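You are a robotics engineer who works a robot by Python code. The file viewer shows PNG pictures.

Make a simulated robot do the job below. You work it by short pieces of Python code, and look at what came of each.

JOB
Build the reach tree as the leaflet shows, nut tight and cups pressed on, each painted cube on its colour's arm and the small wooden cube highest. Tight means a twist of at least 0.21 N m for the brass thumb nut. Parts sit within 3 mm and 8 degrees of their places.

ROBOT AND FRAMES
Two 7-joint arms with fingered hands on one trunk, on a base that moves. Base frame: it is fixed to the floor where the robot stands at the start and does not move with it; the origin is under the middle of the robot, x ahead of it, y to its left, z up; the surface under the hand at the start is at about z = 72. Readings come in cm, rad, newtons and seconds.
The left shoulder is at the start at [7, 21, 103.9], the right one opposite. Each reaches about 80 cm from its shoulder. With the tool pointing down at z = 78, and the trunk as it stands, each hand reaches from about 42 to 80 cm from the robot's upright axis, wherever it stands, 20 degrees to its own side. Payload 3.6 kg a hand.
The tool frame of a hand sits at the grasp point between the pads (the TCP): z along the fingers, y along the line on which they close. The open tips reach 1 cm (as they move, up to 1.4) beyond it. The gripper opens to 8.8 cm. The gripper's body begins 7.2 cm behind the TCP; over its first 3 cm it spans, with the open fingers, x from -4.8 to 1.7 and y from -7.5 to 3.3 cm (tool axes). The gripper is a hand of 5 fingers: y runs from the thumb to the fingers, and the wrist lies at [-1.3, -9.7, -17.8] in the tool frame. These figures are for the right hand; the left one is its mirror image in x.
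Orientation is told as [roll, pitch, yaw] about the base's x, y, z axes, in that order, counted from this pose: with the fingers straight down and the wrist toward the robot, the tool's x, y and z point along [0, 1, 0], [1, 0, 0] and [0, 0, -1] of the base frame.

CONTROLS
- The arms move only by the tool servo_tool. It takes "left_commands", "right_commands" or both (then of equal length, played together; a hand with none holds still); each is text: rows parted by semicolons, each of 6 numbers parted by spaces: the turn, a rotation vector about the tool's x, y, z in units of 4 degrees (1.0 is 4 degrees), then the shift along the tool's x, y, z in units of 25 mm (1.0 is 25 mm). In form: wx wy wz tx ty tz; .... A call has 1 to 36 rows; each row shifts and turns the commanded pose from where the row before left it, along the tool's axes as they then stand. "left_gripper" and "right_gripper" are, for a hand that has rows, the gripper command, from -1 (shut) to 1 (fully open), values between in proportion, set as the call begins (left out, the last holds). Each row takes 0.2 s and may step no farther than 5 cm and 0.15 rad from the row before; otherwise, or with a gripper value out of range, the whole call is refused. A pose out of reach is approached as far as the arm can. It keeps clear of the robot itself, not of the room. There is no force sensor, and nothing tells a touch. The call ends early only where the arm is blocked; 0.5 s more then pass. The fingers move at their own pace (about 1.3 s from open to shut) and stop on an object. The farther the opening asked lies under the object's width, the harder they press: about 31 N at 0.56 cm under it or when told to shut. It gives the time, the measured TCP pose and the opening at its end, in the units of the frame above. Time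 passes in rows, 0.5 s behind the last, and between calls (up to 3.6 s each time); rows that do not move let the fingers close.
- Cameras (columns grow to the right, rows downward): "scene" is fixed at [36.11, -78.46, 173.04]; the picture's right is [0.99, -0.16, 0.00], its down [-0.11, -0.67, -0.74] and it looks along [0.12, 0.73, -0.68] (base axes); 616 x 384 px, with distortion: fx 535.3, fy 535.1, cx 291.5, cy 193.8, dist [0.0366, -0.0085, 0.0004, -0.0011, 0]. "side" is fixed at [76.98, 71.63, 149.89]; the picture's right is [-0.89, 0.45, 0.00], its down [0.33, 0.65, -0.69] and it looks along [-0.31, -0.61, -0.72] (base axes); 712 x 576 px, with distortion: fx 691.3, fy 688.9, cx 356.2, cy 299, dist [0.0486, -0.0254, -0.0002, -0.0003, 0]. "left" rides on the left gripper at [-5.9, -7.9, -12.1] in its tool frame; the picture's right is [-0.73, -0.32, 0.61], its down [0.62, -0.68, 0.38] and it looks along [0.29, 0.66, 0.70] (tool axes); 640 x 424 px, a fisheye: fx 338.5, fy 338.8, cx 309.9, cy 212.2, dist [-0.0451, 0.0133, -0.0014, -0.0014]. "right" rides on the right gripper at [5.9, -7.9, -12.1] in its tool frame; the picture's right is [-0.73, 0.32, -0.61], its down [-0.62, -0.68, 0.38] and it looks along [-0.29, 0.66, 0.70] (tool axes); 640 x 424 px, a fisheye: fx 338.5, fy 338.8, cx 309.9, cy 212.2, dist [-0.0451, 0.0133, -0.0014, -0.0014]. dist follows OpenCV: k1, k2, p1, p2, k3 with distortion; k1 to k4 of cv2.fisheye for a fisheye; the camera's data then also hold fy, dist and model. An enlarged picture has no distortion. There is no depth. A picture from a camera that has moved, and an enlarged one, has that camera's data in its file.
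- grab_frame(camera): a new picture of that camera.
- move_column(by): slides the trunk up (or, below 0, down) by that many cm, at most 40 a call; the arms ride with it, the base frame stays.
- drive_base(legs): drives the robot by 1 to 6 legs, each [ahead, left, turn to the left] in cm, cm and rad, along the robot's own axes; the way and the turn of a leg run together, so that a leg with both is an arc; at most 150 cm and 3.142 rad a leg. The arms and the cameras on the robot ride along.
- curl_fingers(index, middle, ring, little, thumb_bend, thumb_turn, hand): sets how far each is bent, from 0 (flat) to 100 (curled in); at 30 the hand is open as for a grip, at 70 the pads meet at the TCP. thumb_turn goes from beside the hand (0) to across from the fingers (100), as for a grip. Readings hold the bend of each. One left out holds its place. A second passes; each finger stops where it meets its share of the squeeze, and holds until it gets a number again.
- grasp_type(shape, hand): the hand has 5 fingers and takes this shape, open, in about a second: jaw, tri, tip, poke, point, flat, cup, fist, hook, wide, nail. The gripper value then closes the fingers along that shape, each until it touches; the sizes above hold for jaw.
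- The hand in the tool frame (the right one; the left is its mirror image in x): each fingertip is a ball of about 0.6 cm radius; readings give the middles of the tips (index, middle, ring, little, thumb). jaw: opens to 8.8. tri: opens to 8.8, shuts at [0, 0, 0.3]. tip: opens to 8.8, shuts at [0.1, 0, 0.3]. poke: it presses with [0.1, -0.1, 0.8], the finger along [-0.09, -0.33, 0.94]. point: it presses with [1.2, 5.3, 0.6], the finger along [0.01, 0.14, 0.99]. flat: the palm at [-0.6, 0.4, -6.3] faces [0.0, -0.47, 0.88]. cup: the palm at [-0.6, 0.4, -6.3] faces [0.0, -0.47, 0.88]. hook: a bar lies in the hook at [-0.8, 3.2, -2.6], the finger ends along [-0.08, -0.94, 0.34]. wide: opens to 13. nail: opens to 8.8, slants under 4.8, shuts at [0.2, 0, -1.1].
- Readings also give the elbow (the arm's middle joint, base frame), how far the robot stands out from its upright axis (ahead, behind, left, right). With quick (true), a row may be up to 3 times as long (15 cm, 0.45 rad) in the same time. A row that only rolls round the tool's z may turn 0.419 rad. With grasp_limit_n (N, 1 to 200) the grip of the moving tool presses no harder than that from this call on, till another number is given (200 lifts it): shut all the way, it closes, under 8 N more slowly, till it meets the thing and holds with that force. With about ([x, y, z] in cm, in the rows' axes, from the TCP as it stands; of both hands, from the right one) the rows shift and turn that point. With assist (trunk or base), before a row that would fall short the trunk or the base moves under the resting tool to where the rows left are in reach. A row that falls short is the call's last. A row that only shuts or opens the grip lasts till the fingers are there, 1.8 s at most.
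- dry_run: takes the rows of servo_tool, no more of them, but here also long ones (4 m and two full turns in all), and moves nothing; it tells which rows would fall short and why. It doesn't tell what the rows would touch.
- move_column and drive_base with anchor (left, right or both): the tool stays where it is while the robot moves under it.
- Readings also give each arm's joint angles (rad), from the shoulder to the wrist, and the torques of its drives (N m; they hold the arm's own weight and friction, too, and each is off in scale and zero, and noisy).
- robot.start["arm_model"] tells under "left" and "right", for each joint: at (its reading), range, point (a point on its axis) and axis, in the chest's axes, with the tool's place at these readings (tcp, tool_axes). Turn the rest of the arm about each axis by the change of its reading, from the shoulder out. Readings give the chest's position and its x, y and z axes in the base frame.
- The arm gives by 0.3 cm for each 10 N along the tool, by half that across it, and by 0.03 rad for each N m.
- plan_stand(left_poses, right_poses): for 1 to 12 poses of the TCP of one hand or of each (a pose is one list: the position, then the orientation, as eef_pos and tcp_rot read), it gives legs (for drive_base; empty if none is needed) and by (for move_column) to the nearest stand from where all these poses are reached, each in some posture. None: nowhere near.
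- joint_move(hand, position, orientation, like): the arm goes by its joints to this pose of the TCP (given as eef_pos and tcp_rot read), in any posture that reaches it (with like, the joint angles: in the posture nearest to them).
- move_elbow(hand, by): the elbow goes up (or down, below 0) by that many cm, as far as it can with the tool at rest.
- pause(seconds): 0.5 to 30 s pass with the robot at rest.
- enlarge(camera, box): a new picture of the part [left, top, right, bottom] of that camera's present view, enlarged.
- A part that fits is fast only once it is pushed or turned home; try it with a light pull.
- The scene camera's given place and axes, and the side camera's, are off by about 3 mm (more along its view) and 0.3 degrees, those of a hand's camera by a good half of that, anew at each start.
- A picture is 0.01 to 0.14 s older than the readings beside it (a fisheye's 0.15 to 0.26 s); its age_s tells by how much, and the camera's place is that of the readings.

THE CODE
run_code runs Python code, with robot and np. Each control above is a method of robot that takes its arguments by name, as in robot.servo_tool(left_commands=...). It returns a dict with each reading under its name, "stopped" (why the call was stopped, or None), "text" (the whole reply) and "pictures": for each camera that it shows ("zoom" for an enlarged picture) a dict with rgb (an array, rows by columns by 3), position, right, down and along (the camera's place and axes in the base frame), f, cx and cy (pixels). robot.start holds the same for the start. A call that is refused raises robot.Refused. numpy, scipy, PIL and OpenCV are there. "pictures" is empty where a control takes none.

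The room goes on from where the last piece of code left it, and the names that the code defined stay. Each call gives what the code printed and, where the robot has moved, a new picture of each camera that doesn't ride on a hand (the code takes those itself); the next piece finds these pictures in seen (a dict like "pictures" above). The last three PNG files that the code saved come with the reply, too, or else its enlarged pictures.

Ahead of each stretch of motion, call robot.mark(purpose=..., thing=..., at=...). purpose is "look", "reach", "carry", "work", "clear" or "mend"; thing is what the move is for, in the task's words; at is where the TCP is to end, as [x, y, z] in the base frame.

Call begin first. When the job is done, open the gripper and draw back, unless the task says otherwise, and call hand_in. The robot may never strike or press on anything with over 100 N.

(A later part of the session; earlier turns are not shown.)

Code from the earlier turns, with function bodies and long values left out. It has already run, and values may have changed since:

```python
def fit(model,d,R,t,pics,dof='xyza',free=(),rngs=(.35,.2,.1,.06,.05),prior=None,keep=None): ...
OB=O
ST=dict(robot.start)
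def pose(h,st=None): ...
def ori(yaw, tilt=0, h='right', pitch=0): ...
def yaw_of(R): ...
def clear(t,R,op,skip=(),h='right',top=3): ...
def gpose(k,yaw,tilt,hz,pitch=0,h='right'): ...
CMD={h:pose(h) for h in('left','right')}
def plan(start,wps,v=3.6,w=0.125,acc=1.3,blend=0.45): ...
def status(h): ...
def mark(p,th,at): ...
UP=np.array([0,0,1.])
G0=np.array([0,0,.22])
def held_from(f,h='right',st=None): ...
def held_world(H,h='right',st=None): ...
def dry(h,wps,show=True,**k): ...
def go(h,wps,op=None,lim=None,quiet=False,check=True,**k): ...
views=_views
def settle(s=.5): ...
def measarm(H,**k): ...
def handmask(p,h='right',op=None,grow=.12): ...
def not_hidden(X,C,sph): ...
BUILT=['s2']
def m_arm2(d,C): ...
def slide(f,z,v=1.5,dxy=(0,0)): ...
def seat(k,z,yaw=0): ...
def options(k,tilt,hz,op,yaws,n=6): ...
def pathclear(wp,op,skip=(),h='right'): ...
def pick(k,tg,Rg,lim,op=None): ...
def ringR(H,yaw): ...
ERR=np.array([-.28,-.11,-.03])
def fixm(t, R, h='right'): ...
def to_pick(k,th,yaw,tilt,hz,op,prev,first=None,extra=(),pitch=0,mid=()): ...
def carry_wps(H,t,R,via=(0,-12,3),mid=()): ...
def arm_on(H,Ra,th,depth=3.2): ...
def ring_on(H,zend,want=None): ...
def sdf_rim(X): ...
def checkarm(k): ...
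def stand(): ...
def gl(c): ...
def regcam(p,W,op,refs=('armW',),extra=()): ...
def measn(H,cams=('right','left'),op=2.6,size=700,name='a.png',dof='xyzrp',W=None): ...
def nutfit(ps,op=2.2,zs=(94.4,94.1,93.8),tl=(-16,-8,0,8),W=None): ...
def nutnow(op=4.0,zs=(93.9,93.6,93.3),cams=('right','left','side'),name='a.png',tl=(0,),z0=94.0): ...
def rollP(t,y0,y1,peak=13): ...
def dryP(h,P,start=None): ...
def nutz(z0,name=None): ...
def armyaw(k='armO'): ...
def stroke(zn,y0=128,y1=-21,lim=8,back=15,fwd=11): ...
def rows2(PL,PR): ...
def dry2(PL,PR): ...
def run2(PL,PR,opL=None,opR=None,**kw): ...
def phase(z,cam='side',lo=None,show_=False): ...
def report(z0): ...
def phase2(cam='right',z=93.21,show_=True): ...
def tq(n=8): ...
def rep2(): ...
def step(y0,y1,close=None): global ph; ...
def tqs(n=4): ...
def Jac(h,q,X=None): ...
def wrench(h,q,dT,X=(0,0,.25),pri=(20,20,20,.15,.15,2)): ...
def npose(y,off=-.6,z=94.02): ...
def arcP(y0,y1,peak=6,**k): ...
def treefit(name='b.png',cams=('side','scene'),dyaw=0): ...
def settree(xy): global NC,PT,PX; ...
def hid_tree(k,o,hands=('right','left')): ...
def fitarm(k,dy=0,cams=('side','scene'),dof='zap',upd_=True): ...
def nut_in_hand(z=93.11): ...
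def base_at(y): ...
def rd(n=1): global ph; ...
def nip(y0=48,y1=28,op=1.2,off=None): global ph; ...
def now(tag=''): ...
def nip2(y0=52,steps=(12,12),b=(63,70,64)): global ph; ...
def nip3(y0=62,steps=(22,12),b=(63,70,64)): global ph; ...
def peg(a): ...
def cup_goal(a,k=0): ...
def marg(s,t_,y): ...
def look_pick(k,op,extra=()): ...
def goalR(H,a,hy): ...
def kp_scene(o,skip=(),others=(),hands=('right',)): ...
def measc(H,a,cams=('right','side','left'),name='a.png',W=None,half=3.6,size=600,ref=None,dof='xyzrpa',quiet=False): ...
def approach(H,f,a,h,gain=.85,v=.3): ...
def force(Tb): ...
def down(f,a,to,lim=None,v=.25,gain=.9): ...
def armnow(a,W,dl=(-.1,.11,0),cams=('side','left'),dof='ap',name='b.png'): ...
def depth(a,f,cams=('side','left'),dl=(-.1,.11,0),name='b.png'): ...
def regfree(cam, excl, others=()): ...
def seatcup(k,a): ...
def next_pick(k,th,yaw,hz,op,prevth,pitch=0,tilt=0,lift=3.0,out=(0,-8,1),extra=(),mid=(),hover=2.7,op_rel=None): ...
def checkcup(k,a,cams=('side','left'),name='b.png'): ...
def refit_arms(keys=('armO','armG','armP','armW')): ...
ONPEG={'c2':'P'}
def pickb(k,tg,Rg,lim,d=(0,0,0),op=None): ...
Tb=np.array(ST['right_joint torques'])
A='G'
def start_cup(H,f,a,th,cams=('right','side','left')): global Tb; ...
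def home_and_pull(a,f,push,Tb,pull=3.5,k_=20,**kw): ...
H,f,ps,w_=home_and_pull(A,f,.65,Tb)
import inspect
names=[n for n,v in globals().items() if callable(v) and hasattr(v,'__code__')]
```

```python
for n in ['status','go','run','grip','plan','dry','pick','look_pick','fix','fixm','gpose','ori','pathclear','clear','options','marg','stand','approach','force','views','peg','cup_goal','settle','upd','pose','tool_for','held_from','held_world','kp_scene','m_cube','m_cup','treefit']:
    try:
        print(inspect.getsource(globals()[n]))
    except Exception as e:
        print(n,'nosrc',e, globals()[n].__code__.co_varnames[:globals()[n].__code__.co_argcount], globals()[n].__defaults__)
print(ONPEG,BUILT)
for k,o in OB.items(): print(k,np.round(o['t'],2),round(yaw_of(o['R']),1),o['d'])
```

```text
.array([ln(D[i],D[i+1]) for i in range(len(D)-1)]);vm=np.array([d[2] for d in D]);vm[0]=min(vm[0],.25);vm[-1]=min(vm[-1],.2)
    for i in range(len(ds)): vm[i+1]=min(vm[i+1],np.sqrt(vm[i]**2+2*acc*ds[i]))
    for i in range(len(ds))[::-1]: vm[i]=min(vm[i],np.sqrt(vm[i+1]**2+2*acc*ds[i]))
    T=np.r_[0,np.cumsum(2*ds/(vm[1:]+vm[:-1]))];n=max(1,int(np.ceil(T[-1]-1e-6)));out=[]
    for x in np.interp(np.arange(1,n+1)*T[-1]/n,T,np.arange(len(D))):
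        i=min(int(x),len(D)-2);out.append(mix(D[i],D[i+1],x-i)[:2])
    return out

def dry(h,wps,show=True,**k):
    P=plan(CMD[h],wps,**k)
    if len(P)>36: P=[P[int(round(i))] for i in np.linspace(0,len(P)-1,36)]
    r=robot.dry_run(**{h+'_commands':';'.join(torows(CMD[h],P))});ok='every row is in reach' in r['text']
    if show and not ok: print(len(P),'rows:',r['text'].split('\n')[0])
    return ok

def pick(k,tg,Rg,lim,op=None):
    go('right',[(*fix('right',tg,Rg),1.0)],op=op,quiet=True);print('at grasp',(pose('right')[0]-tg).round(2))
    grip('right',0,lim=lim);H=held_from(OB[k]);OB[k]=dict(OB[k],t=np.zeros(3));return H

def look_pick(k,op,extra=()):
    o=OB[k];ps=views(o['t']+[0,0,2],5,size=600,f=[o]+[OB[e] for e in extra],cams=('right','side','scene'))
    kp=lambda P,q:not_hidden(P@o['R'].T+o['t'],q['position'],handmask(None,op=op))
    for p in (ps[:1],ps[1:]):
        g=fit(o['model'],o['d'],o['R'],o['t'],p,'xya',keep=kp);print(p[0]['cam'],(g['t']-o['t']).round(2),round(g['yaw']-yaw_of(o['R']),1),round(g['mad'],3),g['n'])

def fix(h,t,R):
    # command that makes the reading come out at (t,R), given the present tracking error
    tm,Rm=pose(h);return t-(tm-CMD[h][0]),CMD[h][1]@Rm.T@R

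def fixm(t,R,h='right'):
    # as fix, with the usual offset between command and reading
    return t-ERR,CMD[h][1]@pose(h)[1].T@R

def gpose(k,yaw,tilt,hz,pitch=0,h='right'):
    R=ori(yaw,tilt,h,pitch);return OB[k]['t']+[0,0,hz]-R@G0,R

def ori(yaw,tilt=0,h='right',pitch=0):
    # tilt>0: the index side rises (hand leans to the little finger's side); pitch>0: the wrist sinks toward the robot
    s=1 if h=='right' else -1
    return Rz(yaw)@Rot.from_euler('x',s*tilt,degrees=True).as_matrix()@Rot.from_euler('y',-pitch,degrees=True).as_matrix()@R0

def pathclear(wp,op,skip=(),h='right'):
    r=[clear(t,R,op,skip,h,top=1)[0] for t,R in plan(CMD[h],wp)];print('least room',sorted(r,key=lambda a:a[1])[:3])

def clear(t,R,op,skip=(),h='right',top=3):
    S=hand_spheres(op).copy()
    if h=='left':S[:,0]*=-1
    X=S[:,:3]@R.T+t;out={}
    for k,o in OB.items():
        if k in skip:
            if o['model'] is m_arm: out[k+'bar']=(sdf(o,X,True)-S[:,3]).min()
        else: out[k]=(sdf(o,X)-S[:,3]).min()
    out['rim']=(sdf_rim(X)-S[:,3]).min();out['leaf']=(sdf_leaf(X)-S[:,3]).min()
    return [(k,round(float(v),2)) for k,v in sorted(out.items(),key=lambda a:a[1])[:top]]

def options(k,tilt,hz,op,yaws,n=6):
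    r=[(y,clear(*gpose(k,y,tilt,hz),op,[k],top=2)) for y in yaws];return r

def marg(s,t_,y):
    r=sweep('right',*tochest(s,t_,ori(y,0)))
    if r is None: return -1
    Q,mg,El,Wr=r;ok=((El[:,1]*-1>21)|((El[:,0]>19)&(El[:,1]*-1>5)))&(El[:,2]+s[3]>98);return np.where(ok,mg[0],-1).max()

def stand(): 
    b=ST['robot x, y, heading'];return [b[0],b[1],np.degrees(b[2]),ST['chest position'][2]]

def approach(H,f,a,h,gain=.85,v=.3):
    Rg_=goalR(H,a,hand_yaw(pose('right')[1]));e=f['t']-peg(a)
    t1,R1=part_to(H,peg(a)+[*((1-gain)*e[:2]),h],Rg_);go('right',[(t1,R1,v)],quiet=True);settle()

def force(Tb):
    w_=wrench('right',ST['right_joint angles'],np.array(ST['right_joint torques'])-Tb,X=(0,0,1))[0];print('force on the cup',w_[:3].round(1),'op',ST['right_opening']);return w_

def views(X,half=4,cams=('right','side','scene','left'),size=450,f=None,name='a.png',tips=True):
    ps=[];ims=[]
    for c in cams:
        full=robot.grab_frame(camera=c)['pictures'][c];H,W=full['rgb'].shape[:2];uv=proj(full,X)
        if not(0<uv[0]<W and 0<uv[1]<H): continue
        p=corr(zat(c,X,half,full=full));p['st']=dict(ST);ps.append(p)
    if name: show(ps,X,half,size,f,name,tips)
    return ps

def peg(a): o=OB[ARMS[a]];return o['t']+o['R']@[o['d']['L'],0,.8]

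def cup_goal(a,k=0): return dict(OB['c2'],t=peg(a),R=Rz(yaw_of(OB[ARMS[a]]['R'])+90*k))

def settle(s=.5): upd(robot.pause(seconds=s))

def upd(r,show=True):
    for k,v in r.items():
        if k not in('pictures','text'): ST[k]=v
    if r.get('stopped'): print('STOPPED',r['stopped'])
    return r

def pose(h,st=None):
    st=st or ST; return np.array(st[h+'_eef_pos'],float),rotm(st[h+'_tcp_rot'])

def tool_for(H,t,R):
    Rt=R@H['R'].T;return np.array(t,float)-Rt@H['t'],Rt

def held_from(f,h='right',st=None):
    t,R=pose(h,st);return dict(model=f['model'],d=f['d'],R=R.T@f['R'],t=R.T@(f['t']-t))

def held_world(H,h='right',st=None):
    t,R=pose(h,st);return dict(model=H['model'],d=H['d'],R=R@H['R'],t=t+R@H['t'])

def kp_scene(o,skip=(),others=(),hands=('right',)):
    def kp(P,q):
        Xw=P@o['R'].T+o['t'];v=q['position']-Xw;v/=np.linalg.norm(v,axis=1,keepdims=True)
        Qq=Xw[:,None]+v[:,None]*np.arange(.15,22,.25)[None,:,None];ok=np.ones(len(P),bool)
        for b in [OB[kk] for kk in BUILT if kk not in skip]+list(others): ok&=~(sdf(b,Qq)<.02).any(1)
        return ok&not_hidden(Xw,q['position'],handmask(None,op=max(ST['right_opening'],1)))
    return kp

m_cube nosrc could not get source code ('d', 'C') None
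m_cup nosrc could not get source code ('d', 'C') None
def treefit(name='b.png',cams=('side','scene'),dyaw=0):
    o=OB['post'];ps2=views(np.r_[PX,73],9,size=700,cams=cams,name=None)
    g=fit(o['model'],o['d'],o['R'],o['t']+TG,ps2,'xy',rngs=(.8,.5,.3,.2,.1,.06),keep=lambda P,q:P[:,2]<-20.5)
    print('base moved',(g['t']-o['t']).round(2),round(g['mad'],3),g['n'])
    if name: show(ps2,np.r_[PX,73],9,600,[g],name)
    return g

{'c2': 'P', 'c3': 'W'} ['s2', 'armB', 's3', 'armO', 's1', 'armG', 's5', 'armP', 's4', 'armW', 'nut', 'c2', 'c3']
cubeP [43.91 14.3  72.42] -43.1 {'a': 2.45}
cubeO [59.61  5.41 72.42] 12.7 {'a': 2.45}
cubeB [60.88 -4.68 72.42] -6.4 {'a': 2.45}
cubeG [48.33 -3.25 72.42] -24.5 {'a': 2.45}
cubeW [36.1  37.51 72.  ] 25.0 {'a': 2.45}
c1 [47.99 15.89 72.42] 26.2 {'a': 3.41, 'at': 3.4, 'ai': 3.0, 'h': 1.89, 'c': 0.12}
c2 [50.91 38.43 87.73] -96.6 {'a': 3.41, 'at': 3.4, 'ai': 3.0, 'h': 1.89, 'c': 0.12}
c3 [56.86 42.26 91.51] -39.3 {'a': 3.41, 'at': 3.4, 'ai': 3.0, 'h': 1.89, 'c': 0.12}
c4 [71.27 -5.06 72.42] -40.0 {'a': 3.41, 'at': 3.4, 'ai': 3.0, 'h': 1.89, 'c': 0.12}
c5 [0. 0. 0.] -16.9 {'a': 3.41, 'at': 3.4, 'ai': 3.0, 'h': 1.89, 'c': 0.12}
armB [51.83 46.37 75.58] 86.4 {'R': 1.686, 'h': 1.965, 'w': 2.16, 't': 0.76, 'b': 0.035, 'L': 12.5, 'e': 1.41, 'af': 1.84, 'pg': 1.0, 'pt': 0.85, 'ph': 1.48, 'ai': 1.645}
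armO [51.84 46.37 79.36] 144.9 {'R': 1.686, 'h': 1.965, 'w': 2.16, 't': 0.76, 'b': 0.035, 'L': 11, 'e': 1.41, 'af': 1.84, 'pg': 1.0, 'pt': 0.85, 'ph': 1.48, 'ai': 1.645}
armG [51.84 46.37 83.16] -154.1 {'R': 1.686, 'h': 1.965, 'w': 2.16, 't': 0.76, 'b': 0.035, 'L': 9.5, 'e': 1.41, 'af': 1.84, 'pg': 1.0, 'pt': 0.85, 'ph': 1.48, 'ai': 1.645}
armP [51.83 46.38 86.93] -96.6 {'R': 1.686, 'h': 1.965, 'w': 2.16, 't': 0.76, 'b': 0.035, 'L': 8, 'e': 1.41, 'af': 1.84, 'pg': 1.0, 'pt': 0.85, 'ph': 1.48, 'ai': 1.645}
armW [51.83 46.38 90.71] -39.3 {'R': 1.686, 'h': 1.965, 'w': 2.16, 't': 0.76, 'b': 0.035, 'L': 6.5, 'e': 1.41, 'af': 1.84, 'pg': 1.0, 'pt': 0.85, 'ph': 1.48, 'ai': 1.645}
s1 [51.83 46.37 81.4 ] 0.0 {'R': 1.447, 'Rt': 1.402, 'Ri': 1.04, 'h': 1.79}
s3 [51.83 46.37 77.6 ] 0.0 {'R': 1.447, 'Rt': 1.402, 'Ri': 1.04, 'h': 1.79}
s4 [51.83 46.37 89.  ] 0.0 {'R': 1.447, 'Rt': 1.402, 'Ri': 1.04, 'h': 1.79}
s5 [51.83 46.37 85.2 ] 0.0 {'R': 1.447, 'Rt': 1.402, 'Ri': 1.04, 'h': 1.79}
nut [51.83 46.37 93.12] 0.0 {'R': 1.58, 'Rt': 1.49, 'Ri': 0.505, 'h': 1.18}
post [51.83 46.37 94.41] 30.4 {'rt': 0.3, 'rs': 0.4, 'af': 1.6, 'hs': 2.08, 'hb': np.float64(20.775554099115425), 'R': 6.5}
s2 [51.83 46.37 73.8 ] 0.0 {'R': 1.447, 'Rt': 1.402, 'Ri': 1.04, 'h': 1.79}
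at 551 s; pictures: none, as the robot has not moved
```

```python
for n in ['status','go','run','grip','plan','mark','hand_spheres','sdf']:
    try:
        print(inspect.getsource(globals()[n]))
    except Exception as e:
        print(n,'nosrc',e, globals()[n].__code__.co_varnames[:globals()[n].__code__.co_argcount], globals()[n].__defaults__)
print(G0,ERR)
print({k:v for k,v in ST.items()})
from PIL import Image
for c in ('scene','side','left'):
    Image.fromarray(robot.grab_frame(camera=c)['pictures'][c]['rgb']).save(c+'.png')
```

```text
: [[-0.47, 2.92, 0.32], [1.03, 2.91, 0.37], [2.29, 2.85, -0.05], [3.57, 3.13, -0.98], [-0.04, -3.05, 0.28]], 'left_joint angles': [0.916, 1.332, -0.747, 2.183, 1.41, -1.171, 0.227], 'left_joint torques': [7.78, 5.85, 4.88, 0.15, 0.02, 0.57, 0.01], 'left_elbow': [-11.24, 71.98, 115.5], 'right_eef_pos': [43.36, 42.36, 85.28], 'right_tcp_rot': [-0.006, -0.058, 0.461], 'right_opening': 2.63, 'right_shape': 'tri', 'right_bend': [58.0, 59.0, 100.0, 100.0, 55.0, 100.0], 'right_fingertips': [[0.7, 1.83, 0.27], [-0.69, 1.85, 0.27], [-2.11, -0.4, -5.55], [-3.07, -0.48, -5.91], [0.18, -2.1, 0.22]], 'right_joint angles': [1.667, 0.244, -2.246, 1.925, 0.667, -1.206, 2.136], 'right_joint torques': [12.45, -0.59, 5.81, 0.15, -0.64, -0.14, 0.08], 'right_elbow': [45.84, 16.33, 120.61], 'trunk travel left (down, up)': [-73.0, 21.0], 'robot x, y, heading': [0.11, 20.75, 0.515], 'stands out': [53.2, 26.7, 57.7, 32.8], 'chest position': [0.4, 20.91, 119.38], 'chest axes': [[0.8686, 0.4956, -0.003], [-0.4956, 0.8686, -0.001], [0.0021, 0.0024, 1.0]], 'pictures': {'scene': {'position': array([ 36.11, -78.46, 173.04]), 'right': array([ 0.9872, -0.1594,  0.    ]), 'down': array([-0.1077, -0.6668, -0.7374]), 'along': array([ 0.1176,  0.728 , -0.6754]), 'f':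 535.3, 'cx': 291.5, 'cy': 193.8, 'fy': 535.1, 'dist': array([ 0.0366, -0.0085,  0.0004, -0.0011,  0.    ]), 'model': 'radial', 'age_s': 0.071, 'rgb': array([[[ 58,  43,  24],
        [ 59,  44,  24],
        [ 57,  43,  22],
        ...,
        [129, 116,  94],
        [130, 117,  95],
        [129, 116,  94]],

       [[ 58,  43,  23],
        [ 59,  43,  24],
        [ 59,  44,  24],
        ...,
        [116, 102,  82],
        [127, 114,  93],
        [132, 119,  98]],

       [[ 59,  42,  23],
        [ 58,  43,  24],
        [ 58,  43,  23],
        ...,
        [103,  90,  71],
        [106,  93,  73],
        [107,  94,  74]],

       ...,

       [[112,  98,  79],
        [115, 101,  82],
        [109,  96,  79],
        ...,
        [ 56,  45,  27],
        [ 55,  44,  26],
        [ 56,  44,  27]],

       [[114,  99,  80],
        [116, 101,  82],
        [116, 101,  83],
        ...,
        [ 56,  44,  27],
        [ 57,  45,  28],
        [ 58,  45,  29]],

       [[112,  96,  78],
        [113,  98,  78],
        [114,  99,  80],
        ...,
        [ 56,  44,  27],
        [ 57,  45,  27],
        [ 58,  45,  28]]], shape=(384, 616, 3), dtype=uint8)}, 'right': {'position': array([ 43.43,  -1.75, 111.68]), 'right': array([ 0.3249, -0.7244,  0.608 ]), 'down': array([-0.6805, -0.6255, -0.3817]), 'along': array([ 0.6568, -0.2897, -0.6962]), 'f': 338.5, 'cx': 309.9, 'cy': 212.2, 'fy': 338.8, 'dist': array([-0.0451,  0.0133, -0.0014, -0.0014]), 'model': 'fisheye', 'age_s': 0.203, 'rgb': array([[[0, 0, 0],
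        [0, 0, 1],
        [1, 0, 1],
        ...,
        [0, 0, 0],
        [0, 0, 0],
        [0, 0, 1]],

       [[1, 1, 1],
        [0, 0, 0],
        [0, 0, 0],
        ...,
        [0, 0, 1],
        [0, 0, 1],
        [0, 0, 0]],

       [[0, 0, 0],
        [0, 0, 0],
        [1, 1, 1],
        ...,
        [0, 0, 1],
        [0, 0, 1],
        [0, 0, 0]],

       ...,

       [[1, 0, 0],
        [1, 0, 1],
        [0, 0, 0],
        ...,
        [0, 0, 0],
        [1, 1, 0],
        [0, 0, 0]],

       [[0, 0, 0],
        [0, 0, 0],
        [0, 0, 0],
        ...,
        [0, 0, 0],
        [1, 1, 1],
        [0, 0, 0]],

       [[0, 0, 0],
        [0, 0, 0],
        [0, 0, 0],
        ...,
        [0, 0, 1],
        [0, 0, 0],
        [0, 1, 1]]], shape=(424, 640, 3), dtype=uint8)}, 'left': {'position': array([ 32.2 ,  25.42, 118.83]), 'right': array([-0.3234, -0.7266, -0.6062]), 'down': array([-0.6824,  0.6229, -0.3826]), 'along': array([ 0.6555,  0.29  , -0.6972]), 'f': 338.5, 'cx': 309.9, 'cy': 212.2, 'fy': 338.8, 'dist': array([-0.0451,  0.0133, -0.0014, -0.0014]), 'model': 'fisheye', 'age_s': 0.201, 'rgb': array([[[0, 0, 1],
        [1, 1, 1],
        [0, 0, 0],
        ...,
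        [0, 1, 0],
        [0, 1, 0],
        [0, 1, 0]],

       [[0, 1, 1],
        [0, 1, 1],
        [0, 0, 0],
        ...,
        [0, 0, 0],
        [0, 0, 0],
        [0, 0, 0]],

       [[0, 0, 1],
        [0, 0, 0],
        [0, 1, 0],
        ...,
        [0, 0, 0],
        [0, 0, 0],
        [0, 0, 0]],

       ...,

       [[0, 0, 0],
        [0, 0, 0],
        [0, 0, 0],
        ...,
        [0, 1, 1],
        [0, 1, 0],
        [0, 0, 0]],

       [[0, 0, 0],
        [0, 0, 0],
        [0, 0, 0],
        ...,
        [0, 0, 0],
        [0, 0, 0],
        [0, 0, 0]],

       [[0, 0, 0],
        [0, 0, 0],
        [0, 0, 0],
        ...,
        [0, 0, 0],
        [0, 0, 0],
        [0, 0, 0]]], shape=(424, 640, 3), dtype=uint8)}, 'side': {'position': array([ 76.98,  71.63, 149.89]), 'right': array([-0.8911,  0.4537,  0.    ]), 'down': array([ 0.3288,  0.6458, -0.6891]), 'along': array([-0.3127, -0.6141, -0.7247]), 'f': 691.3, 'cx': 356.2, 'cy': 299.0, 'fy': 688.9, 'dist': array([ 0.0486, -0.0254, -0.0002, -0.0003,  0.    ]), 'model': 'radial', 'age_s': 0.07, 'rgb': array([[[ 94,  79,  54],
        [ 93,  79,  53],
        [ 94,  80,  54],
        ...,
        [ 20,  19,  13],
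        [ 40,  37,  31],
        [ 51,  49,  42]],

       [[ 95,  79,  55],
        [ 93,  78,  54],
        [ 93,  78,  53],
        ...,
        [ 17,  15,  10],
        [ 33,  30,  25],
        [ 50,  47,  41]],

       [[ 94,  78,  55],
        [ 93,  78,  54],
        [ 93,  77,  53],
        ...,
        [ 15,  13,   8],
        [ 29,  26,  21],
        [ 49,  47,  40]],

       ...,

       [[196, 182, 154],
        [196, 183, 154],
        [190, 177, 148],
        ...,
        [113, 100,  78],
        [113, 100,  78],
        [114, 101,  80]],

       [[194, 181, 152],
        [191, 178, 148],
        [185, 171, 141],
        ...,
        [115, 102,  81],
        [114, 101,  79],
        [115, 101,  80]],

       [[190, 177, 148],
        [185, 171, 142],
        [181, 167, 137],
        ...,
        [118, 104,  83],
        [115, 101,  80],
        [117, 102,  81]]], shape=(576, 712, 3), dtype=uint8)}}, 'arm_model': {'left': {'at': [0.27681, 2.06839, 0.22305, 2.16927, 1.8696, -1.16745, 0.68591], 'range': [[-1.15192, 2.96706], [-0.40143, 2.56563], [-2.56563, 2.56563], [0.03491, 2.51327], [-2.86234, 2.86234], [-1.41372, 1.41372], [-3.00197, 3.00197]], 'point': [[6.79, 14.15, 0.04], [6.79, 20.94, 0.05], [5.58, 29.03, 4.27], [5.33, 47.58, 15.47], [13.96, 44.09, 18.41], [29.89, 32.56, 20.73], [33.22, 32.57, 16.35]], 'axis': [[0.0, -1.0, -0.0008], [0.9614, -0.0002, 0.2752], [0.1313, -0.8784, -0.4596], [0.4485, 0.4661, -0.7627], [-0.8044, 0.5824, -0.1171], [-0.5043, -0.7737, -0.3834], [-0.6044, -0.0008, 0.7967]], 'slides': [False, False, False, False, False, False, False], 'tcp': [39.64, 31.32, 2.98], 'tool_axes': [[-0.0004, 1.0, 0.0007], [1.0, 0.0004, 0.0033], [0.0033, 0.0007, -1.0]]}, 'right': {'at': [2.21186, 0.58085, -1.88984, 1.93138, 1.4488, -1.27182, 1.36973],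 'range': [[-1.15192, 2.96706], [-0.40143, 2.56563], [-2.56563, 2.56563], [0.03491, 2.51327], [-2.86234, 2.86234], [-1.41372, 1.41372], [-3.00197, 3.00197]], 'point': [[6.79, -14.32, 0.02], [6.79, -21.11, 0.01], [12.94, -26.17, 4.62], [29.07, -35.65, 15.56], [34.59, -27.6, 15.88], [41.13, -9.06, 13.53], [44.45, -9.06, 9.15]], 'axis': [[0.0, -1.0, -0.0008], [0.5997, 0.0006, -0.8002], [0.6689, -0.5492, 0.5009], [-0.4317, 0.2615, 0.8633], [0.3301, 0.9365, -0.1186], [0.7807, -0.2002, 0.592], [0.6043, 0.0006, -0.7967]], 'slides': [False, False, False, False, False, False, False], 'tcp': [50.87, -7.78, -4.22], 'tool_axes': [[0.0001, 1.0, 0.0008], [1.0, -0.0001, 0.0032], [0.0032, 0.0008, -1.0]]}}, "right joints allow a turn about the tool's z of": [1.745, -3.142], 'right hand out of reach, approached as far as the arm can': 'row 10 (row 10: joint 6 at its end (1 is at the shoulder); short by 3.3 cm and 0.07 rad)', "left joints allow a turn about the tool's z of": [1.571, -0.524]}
at 551 s; pictures: scene.png, side.png, left.png
```

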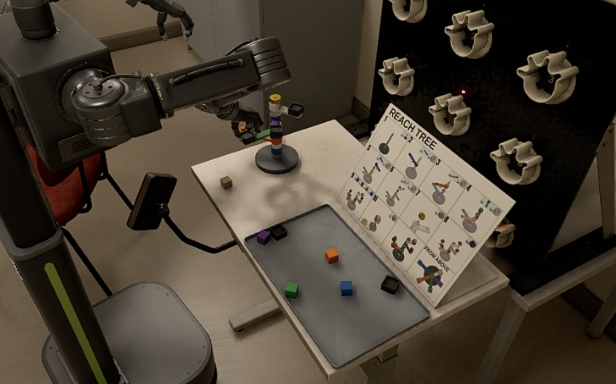

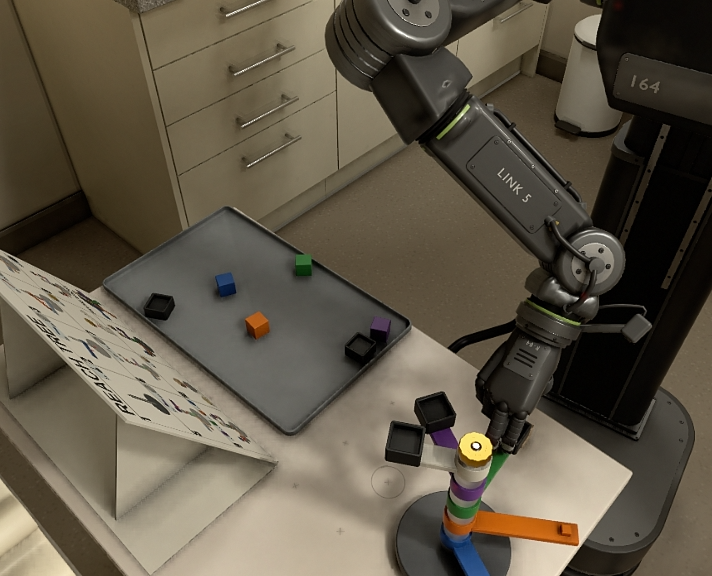

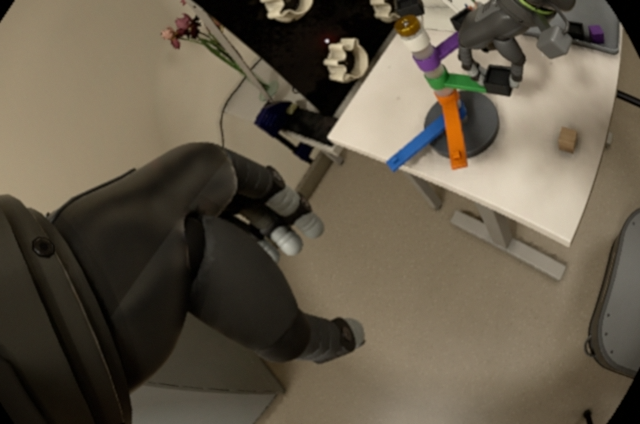

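```python
print(G0,ERR,CMD['right'][0],pose('right')[0])
seatcup('c5','G');ONPEG['c5']='G'
t,R=CMD['right']
for dz in (0,1,2,3,3.5,5):
    print(dz,clear(t+ERR+dz*UP,R,4.3,['c5']), clear(t+ERR+dz*UP,R,4.3,[],top=1))
print(options('c4',0,1.3,4.3,[-40,50]))
```

```text
[0.   0.   0.22] [-0.28 -0.11 -0.03] [43.82024464 42.49280521 85.38173556] [43.36 42.36 85.28]
0 [('armG', 0.64), ('armP', 2.14), ('c2', 2.16)] [('c5', 0.12)]
1 [('armG', 1.64), ('c2', 2.27), ('armP', 2.34)] [('c5', 0.15)]
2 [('armG', 2.46), ('armP', 2.52), ('armW', 2.54)] [('c5', 0.78)]
3 [('armW', 2.54), ('armP', 2.86), ('nut', 2.89)] [('c5', 1.69)]
3.5 [('armW', 2.54), ('nut', 2.73), ('s4', 3.04)] [('c5', 2.17)]
5 [('nut', 2.63), ('armW', 2.72), ('s4', 3.39)] [('nut', 2.63)]
[(-40, [('rim', 0.26), ('leaf', 3.28)]), (50, [('rim', -0.22), ('leaf', 2.25)])]
at 551 s; pictures: none, as the robot has not moved
```

```python
def pre_next(k,yaw,hz,op,pitch=0,tilt=0,lift=3.0,out=(0,-8,1),mid=(),hover=2.7):
    tg,Rg=gpose(k,yaw,tilt,hz,pitch);tc,Rc=fixm(tg,Rg);t,R=CMD['right']
    wp=[(t+lift*UP,R,1.4),(t+lift*UP+out,R)]+list(mid)+[(tc+7.5*UP,Rc),(tc+hover*UP,Rc,1.5)]
    P=plan(CMD['right'],wp)
    print(len(P),[ (np.round(t_,0).tolist(),clear(t_+ERR,R_,op,top=1)[0]) for t_,R_ in P]);print(dry('right',wp+[(tc,Rc)]))
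pre_next('c4',-40,1.3,4.3,lift=3.5,out=(-2,-7,1),mid=[(np.array([50,17,88.]),ori(-5,0))])
```

```text
23 [([44.0, 42.0, 86.0], ('c5', 0.13)), ([44.0, 42.0, 88.0], ('c5', 0.96)), ([44.0, 42.0, 89.0], ('c5', 2.37)), ([43.0, 39.0, 89.0], ('c2', 2.54)), ([42.0, 36.0, 90.0], ('c2', 2.76)), ([43.0, 32.0, 90.0], ('c2', 3.92)), ([45.0, 29.0, 89.0], ('c2', 6.02)), ([46.0, 26.0, 89.0], ('c2', 9.13)), ([48.0, 23.0, 89.0], ('c2', 12.27)), ([49.0, 20.0, 88.0], ('cubeP', 13.06)), ([51.0, 17.0, 88.0], ('cubeP', 12.38)), ([53.0, 14.0, 87.0], ('c1', 11.91)), ([55.0, 12.0, 86.0], ('cubeO', 11.13)), ([58.0, 9.0, 86.0], ('cubeO', 9.82)), ([60.0, 7.0, 85.0], ('cubeO', 9.14)), ([63.0, 4.0, 84.0], ('cubeO', 8.49)), ([65.0, 2.0, 83.0], ('cubeO', 7.96)), ([67.0, -1.0, 83.0], ('c4', 7.66)), ([70.0, -3.0, 82.0], ('c4', 6.79)), ([71.0, -5.0, 81.0], ('c4', 5.43)), ([72.0, -5.0, 79.0], ('c4', 3.78)), ([72.0, -5.0, 77.0], ('c4', 2.4)), ([72.0, -5.0, 77.0], ('c4', 1.66))]
True
at 551 s; pictures: scene, side
```

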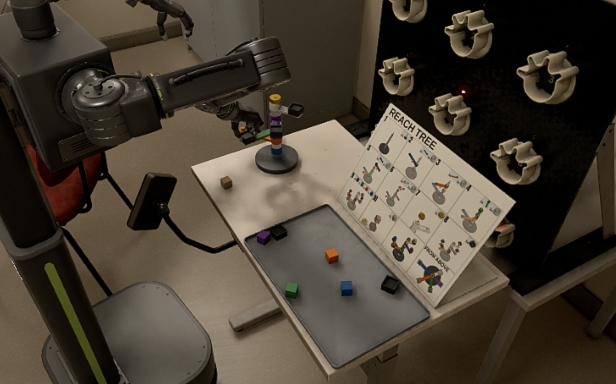

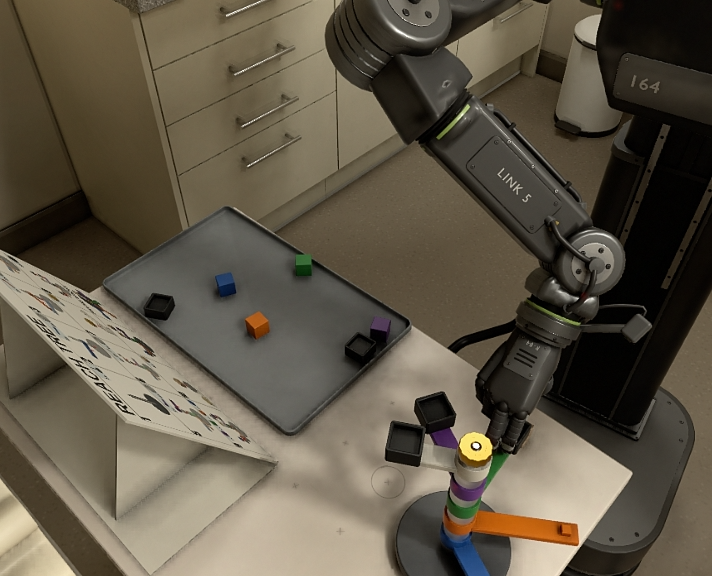

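```python
tg,Rg=next_pick('c4','fourth cup',-40,1.3,4.3,'cup on the green arm',lift=3.5,out=(-2,-7,1),mid=[(np.array([50,17,88.]),ori(-5,0))])
BUILT.remove('c5');refit_arms();BUILT.remove('c5')
f5=checkcup('c5','G',cams=('side','scene','left'));BUILT.append('c5')
```

```text
least room [('c5', -0.17), ('c5', 0.86), ('c4', 1.76)]
right t=558.2 [71.57 -4.81 76.9 ] err [0.02 0.14 0.23] [0.07 0.03 0.73] open 4.29 q [1.325, 1.082, -2.11, 1.178, 0.897, -0.829, 1.88] chest z 119.59
[0.3  0.23 2.97] elbow [43.05, -9.1, 113.75]
right [-0.08 -0.04  0.  ] 0.2 0.012 [136]
side [-0.01  0.    0.  ] 0.0 0.009 [152, 131]
armO 144.89 [ 0.   -0.01] 0.006 [210]; armG -155.24 [-0.08  0.18] 0.009 [154]; armP -97.01 [-0.05  0.01] 0.005 [118]; armW -39.42 [-0.   -0.01] 0.005 [137]; 
reg left [-0.12  0.03] 0.017 [46, 154];  
off peg [ 0.026 -0.091] above bar 0.01 tilt [-0.    0.35] yaw err 1.3 mad 0.009 [181, 170, 174] | moved in hand [ 0.03 -0.09  0.01] [-0.4  0.   1.3]
at 559 s; pictures: scene, side, a.png, b.png
```

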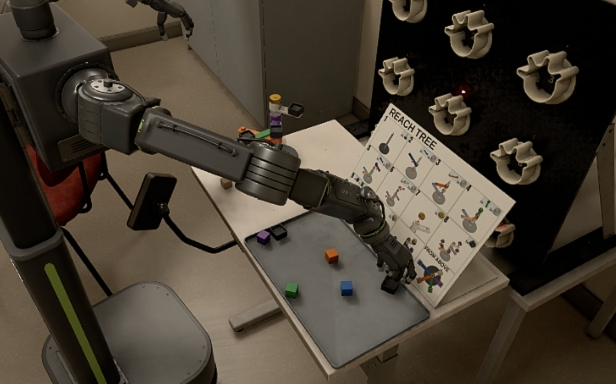

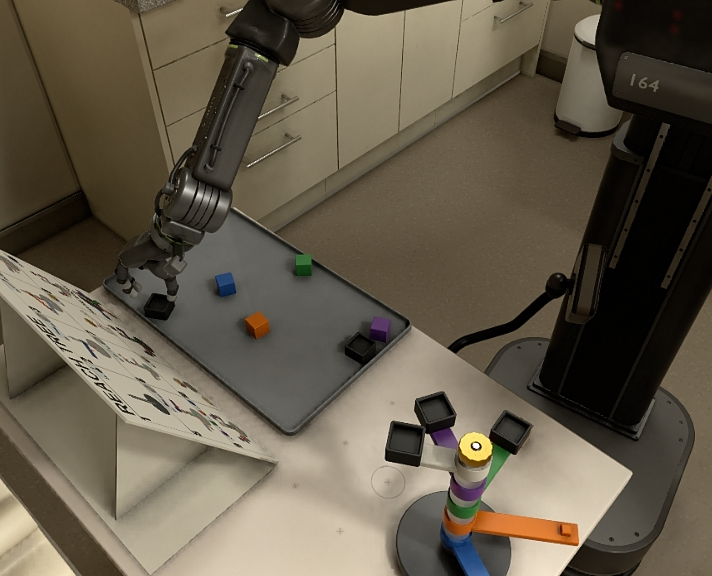

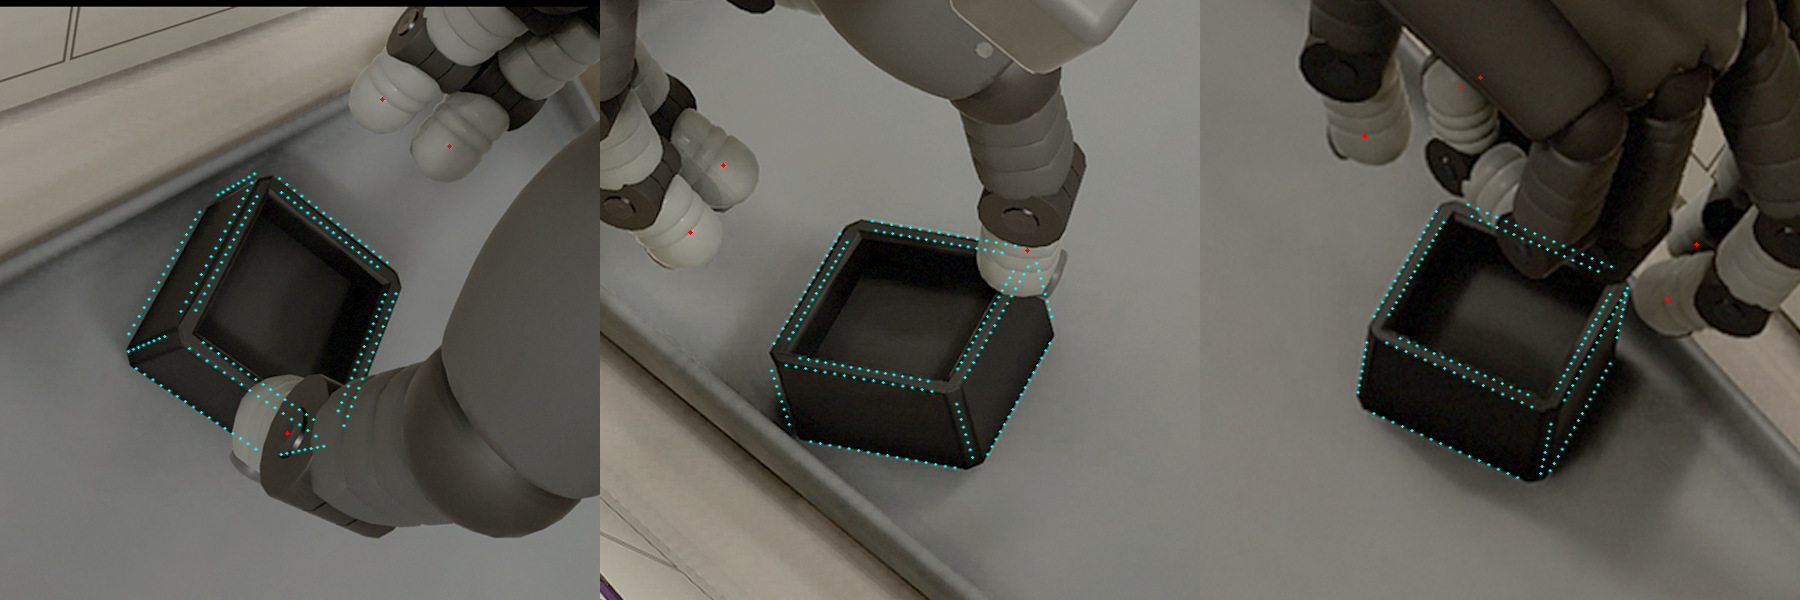

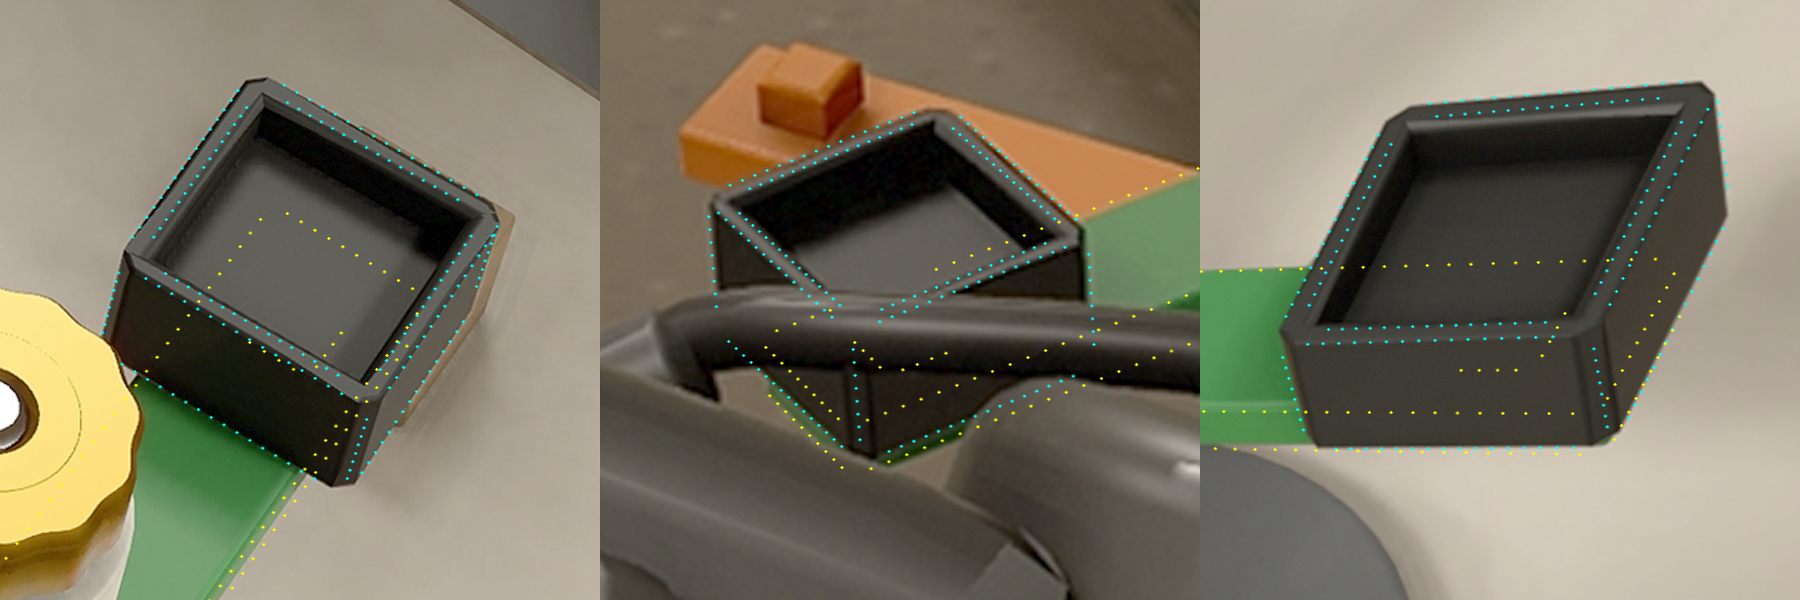

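```python
refit_arms(('armG',))
mark('reach','fourth cup',tg);H=pick('c4',tg+[-.06,-.03,0],Rg,9)
W=held_world(H);ps=views(W['t']+[0,0,1],4,size=600,f=[W],cams=('right','side','scene'))
A='O';Rg_=goalR(H,A,55.5)
wp=carry_wps(H,peg(A)+[0,0,1.25],Rg_,via=(-3.5,-3,6),mid=[(np.array([50,16,88.]),ori(0,0)),(np.array([37,38,92.]),ori(40,0))])
P=plan(CMD['right'],wp)
print(len(P),[ (np.round(t_,0).tolist(),clear(t_+ERR,R_,3.4,top=1)[0]) for t_,R_ in P]);print(dry('right',wp))
```

```text
armG -154.77 [ 0.03 -0.07] 0.008 [142]; 
at grasp [-0.02  0.06 -0.05]
right t=561.1 [71.19 -5.05 73.88] err [-0.01  0.16  0.18] [-0.05 -0.1   0.39] open 2.95 q [1.234, 1.026, -2.101, 1.091, 0.881, -0.771, 1.934] chest z 119.59
  tips [[0.74, 1.9, 0.32], [-0.76, 2.0, 0.29], [-2.14, -0.57, -4.86], [-3.02, -0.68, -5.39], [0.01, -2.14, 0.17]] [58.0, 58.0, 97.0, 98.0, 56.0, 100.0]
28 [([71.0, -5.0, 75.0], ('rim', 1.16)), ([71.0, -5.0, 76.0], ('rim', 2.32)), ([71.0, -5.0, 78.0], ('rim', 4.35)), ([70.0, -4.0, 81.0], ('rim', 7.11)), ([68.0, -2.0, 82.0], ('cubeB', 7.5)), ([65.0, 1.0, 83.0], ('cubeO', 7.71)), ([63.0, 3.0, 84.0], ('cubeO', 7.86)), ([60.0, 6.0, 84.0], ('cubeO', 8.63)), ([58.0, 8.0, 85.0], ('cubeO', 9.41)), ([56.0, 11.0, 86.0], ('cubeO', 10.65)), ([53.0, 13.0, 87.0], ('c1', 11.88)), ([51.0, 16.0, 88.0], ('cubeP', 12.26)), ([49.0, 19.0, 88.0], ('cubeP', 12.99)), ([47.0, 22.0, 89.0], ('c2', 13.32)), ([45.0, 24.0, 90.0], ('c2', 10.48)), ([43.0, 27.0, 90.0], ('c2', 7.99)), ([41.0, 31.0, 91.0], ('c2', 6.66)), ([40.0, 34.0, 91.0], ('c2', 6.39)), ([38.0, 37.0, 91.0], ('c5', 5.63)), ([38.0, 40.0, 91.0], ('c5', 4.78)), ([38.0, 44.0, 90.0], ('c5', 4.1)), ([39.0, 47.0, 90.0], ('c5', 4.89)), ([40.0, 50.0, 89.0], ('c5', 5.65)), ([43.0, 52.0, 88.0], ('nut', 4.84)), ([43.0, 53.0, 86.0], ('nut', 4.57)), ([43.0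, 53.0, 85.0], ('armO', 3.6)), ([43.0, 53.0, 84.0], ('armO', 2.47)), ([43.0, 53.0, 83.0], ('armO', 1.84))]
True
at 561 s; pictures: scene, side, a.png
```

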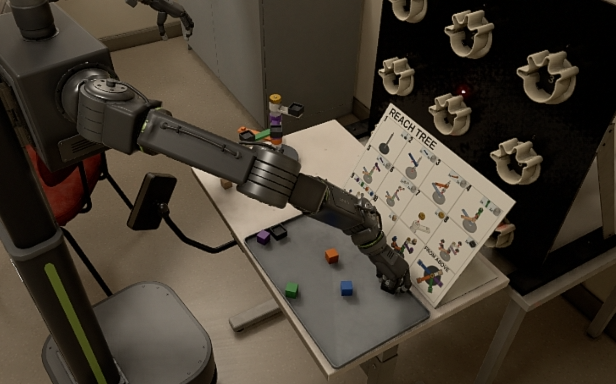

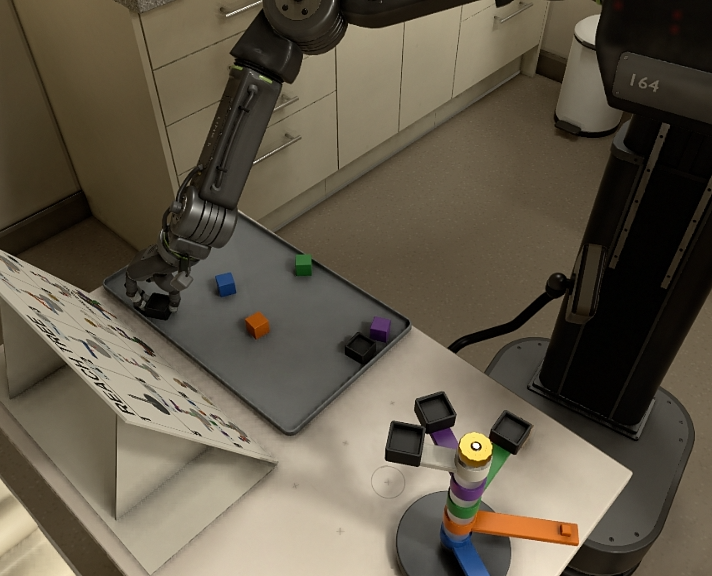

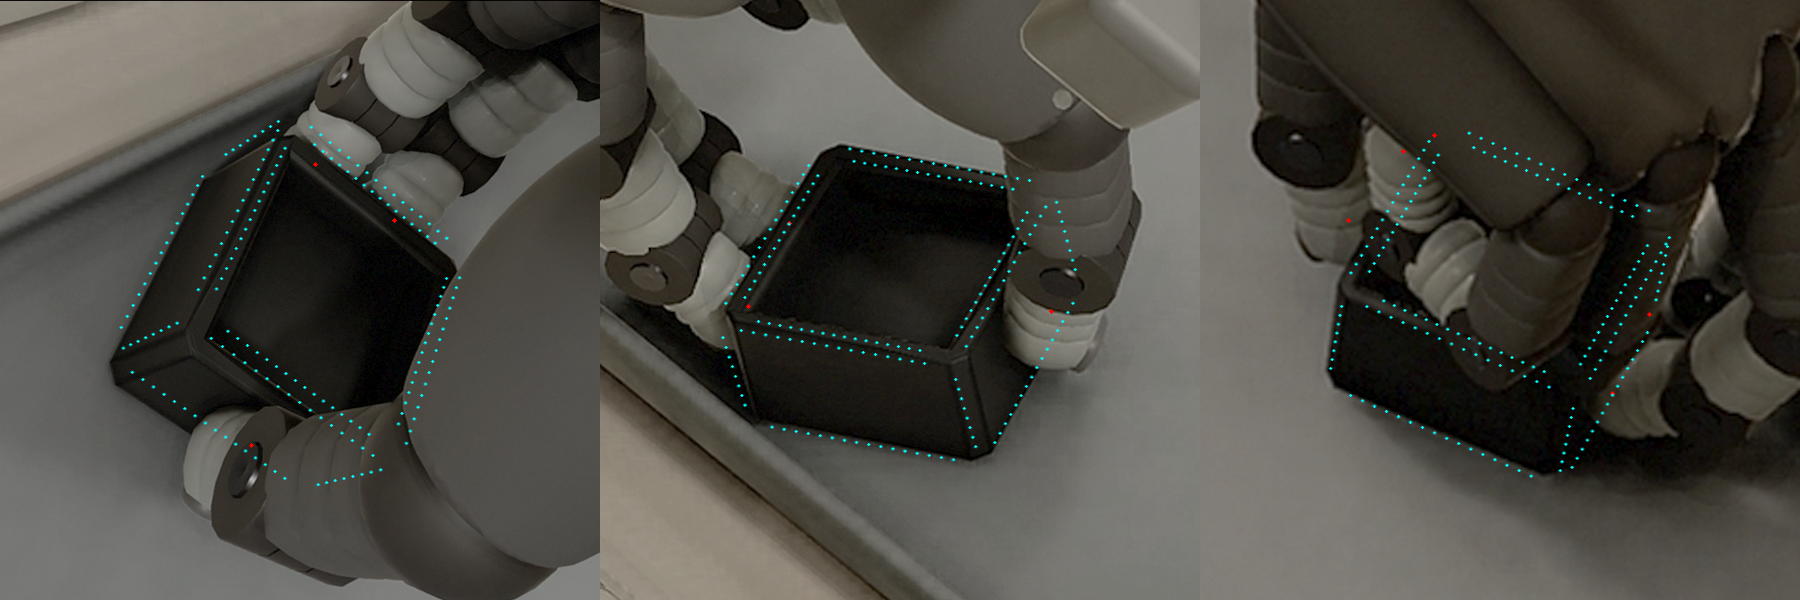

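```python
g=fit(W['model'],W['d'],W['R'],W['t'],ps[:1],'xya',keep=kp_scene(W));print((g['t']-W['t']).round(2),g['mad'],g['n'])
H=held_from(dict(W,t=g['t'],R=g['R']));Rg_=goalR(H,A,55.5)
wp=carry_wps(H,peg(A)+[0,0,1.25],Rg_,via=(-3.5,-3,6),mid=[(np.array([50,16,88.]),ori(0,0)),(np.array([37,38,92.]),ori(40,0))])
mark('carry','fourth cup',wp[-1][0]+ERR);go('right',wp);settle();H,f,ps=measc(H,A)
```

```text
[-0.21  0.11  0.  ] 0.00959493500962943 [117]
right t=568.0 [42.78 52.84 82.96] err [-0.44 -0.09  0.06] [-0.2   0.08  0.44] open 2.9 q [1.463, 0.159, -2.035, 1.515, 0.742, -0.829, 1.408] chest z 119.31
reg right [-0.03 -0.05] 0.008 [35, 94]; reg left [-0.03  0.04] 0.009 [37, 35];  
off peg [-0.06   0.076] above bar 1.44 tilt [-2.98 -0.05] yaw err -0.1 mad 0.005 [108, 14, 152] | moved in hand [0.09 0.06 0.1 ] [ 0.2 -3.2 -0.1]
at 568 s; pictures: scene, side, a.png
```

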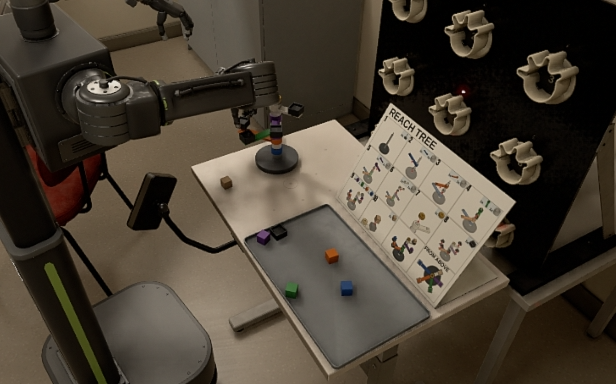

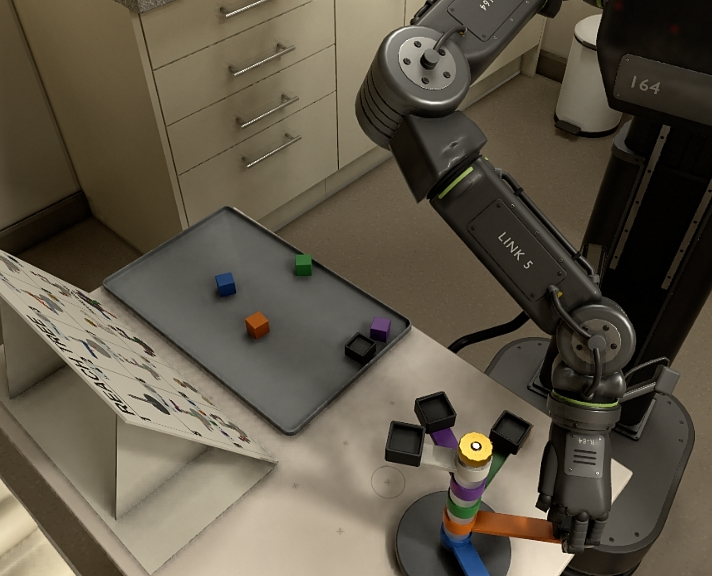

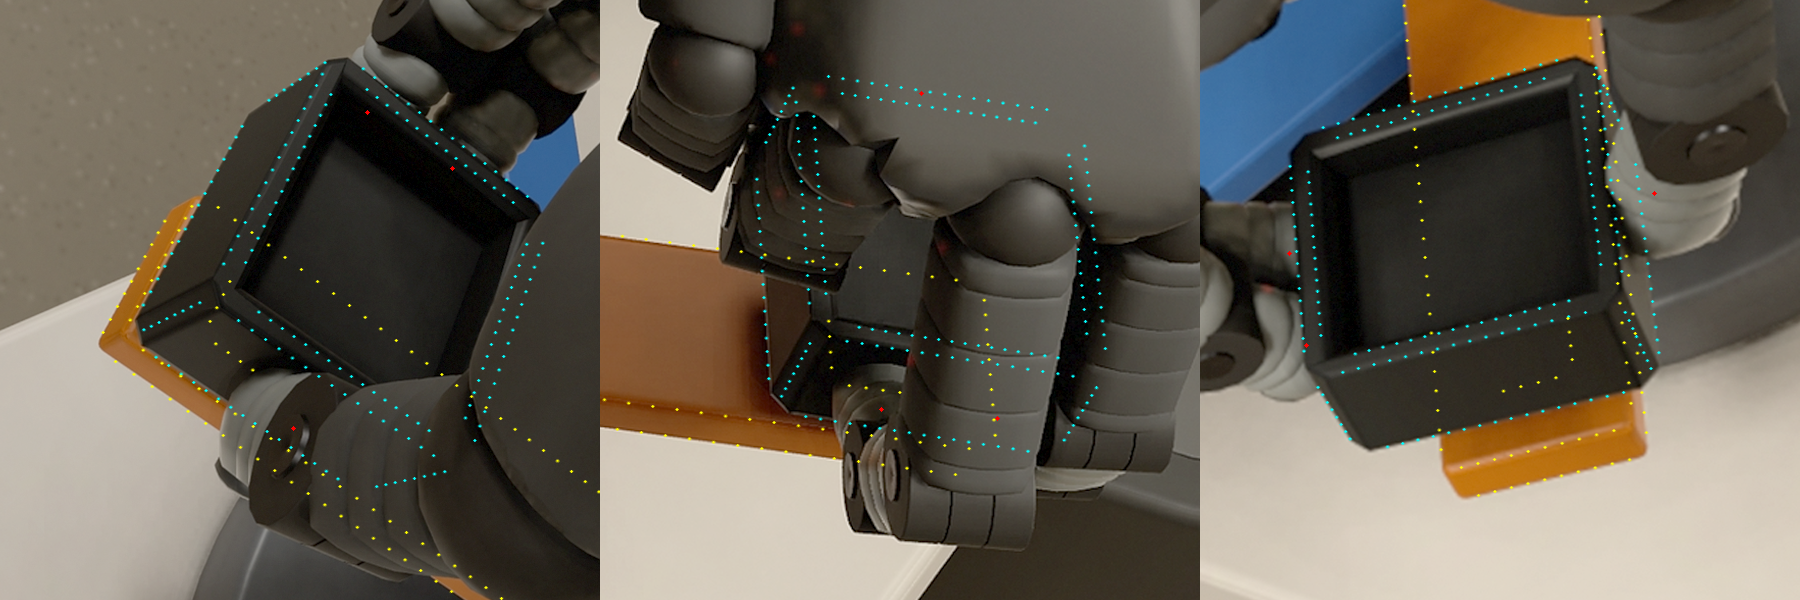

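```python
H,f,ps=start_cup(H,f,A,'orange arm')
```

```text
reg right [-0.03 -0.1 ] 0.014 [17, 84]; reg left [0.03 0.05] 0.008 [37, 35];  
off peg [-0.05  -0.081] above bar 0.85 tilt [ 0.57 -0.68] yaw err 1.3 mad 0.006 [109, 10, 147] | moved in hand [ 0.04  0.07 -0.11] [1.1 0.7 1.3]
force on the cup [-0.1  2.4 -1.8] op 2.42
force on the cup [0.3 0.1 3. ] op 2.42
reg right [ 0.1  -0.18] 0.015 [4, 60]; reg left [-0.    0.05] 0.007 [23, 23];  
off peg [-0.128  0.119] above bar -0.1 tilt [ 2.69 -2.11] yaw err 2.4 mad 0.009 [108, 12, 142] | moved in hand [-0.2   0.08  0.01] [1.4 2.1 1.1]
at 572 s; pictures: scene, side, a.png
```

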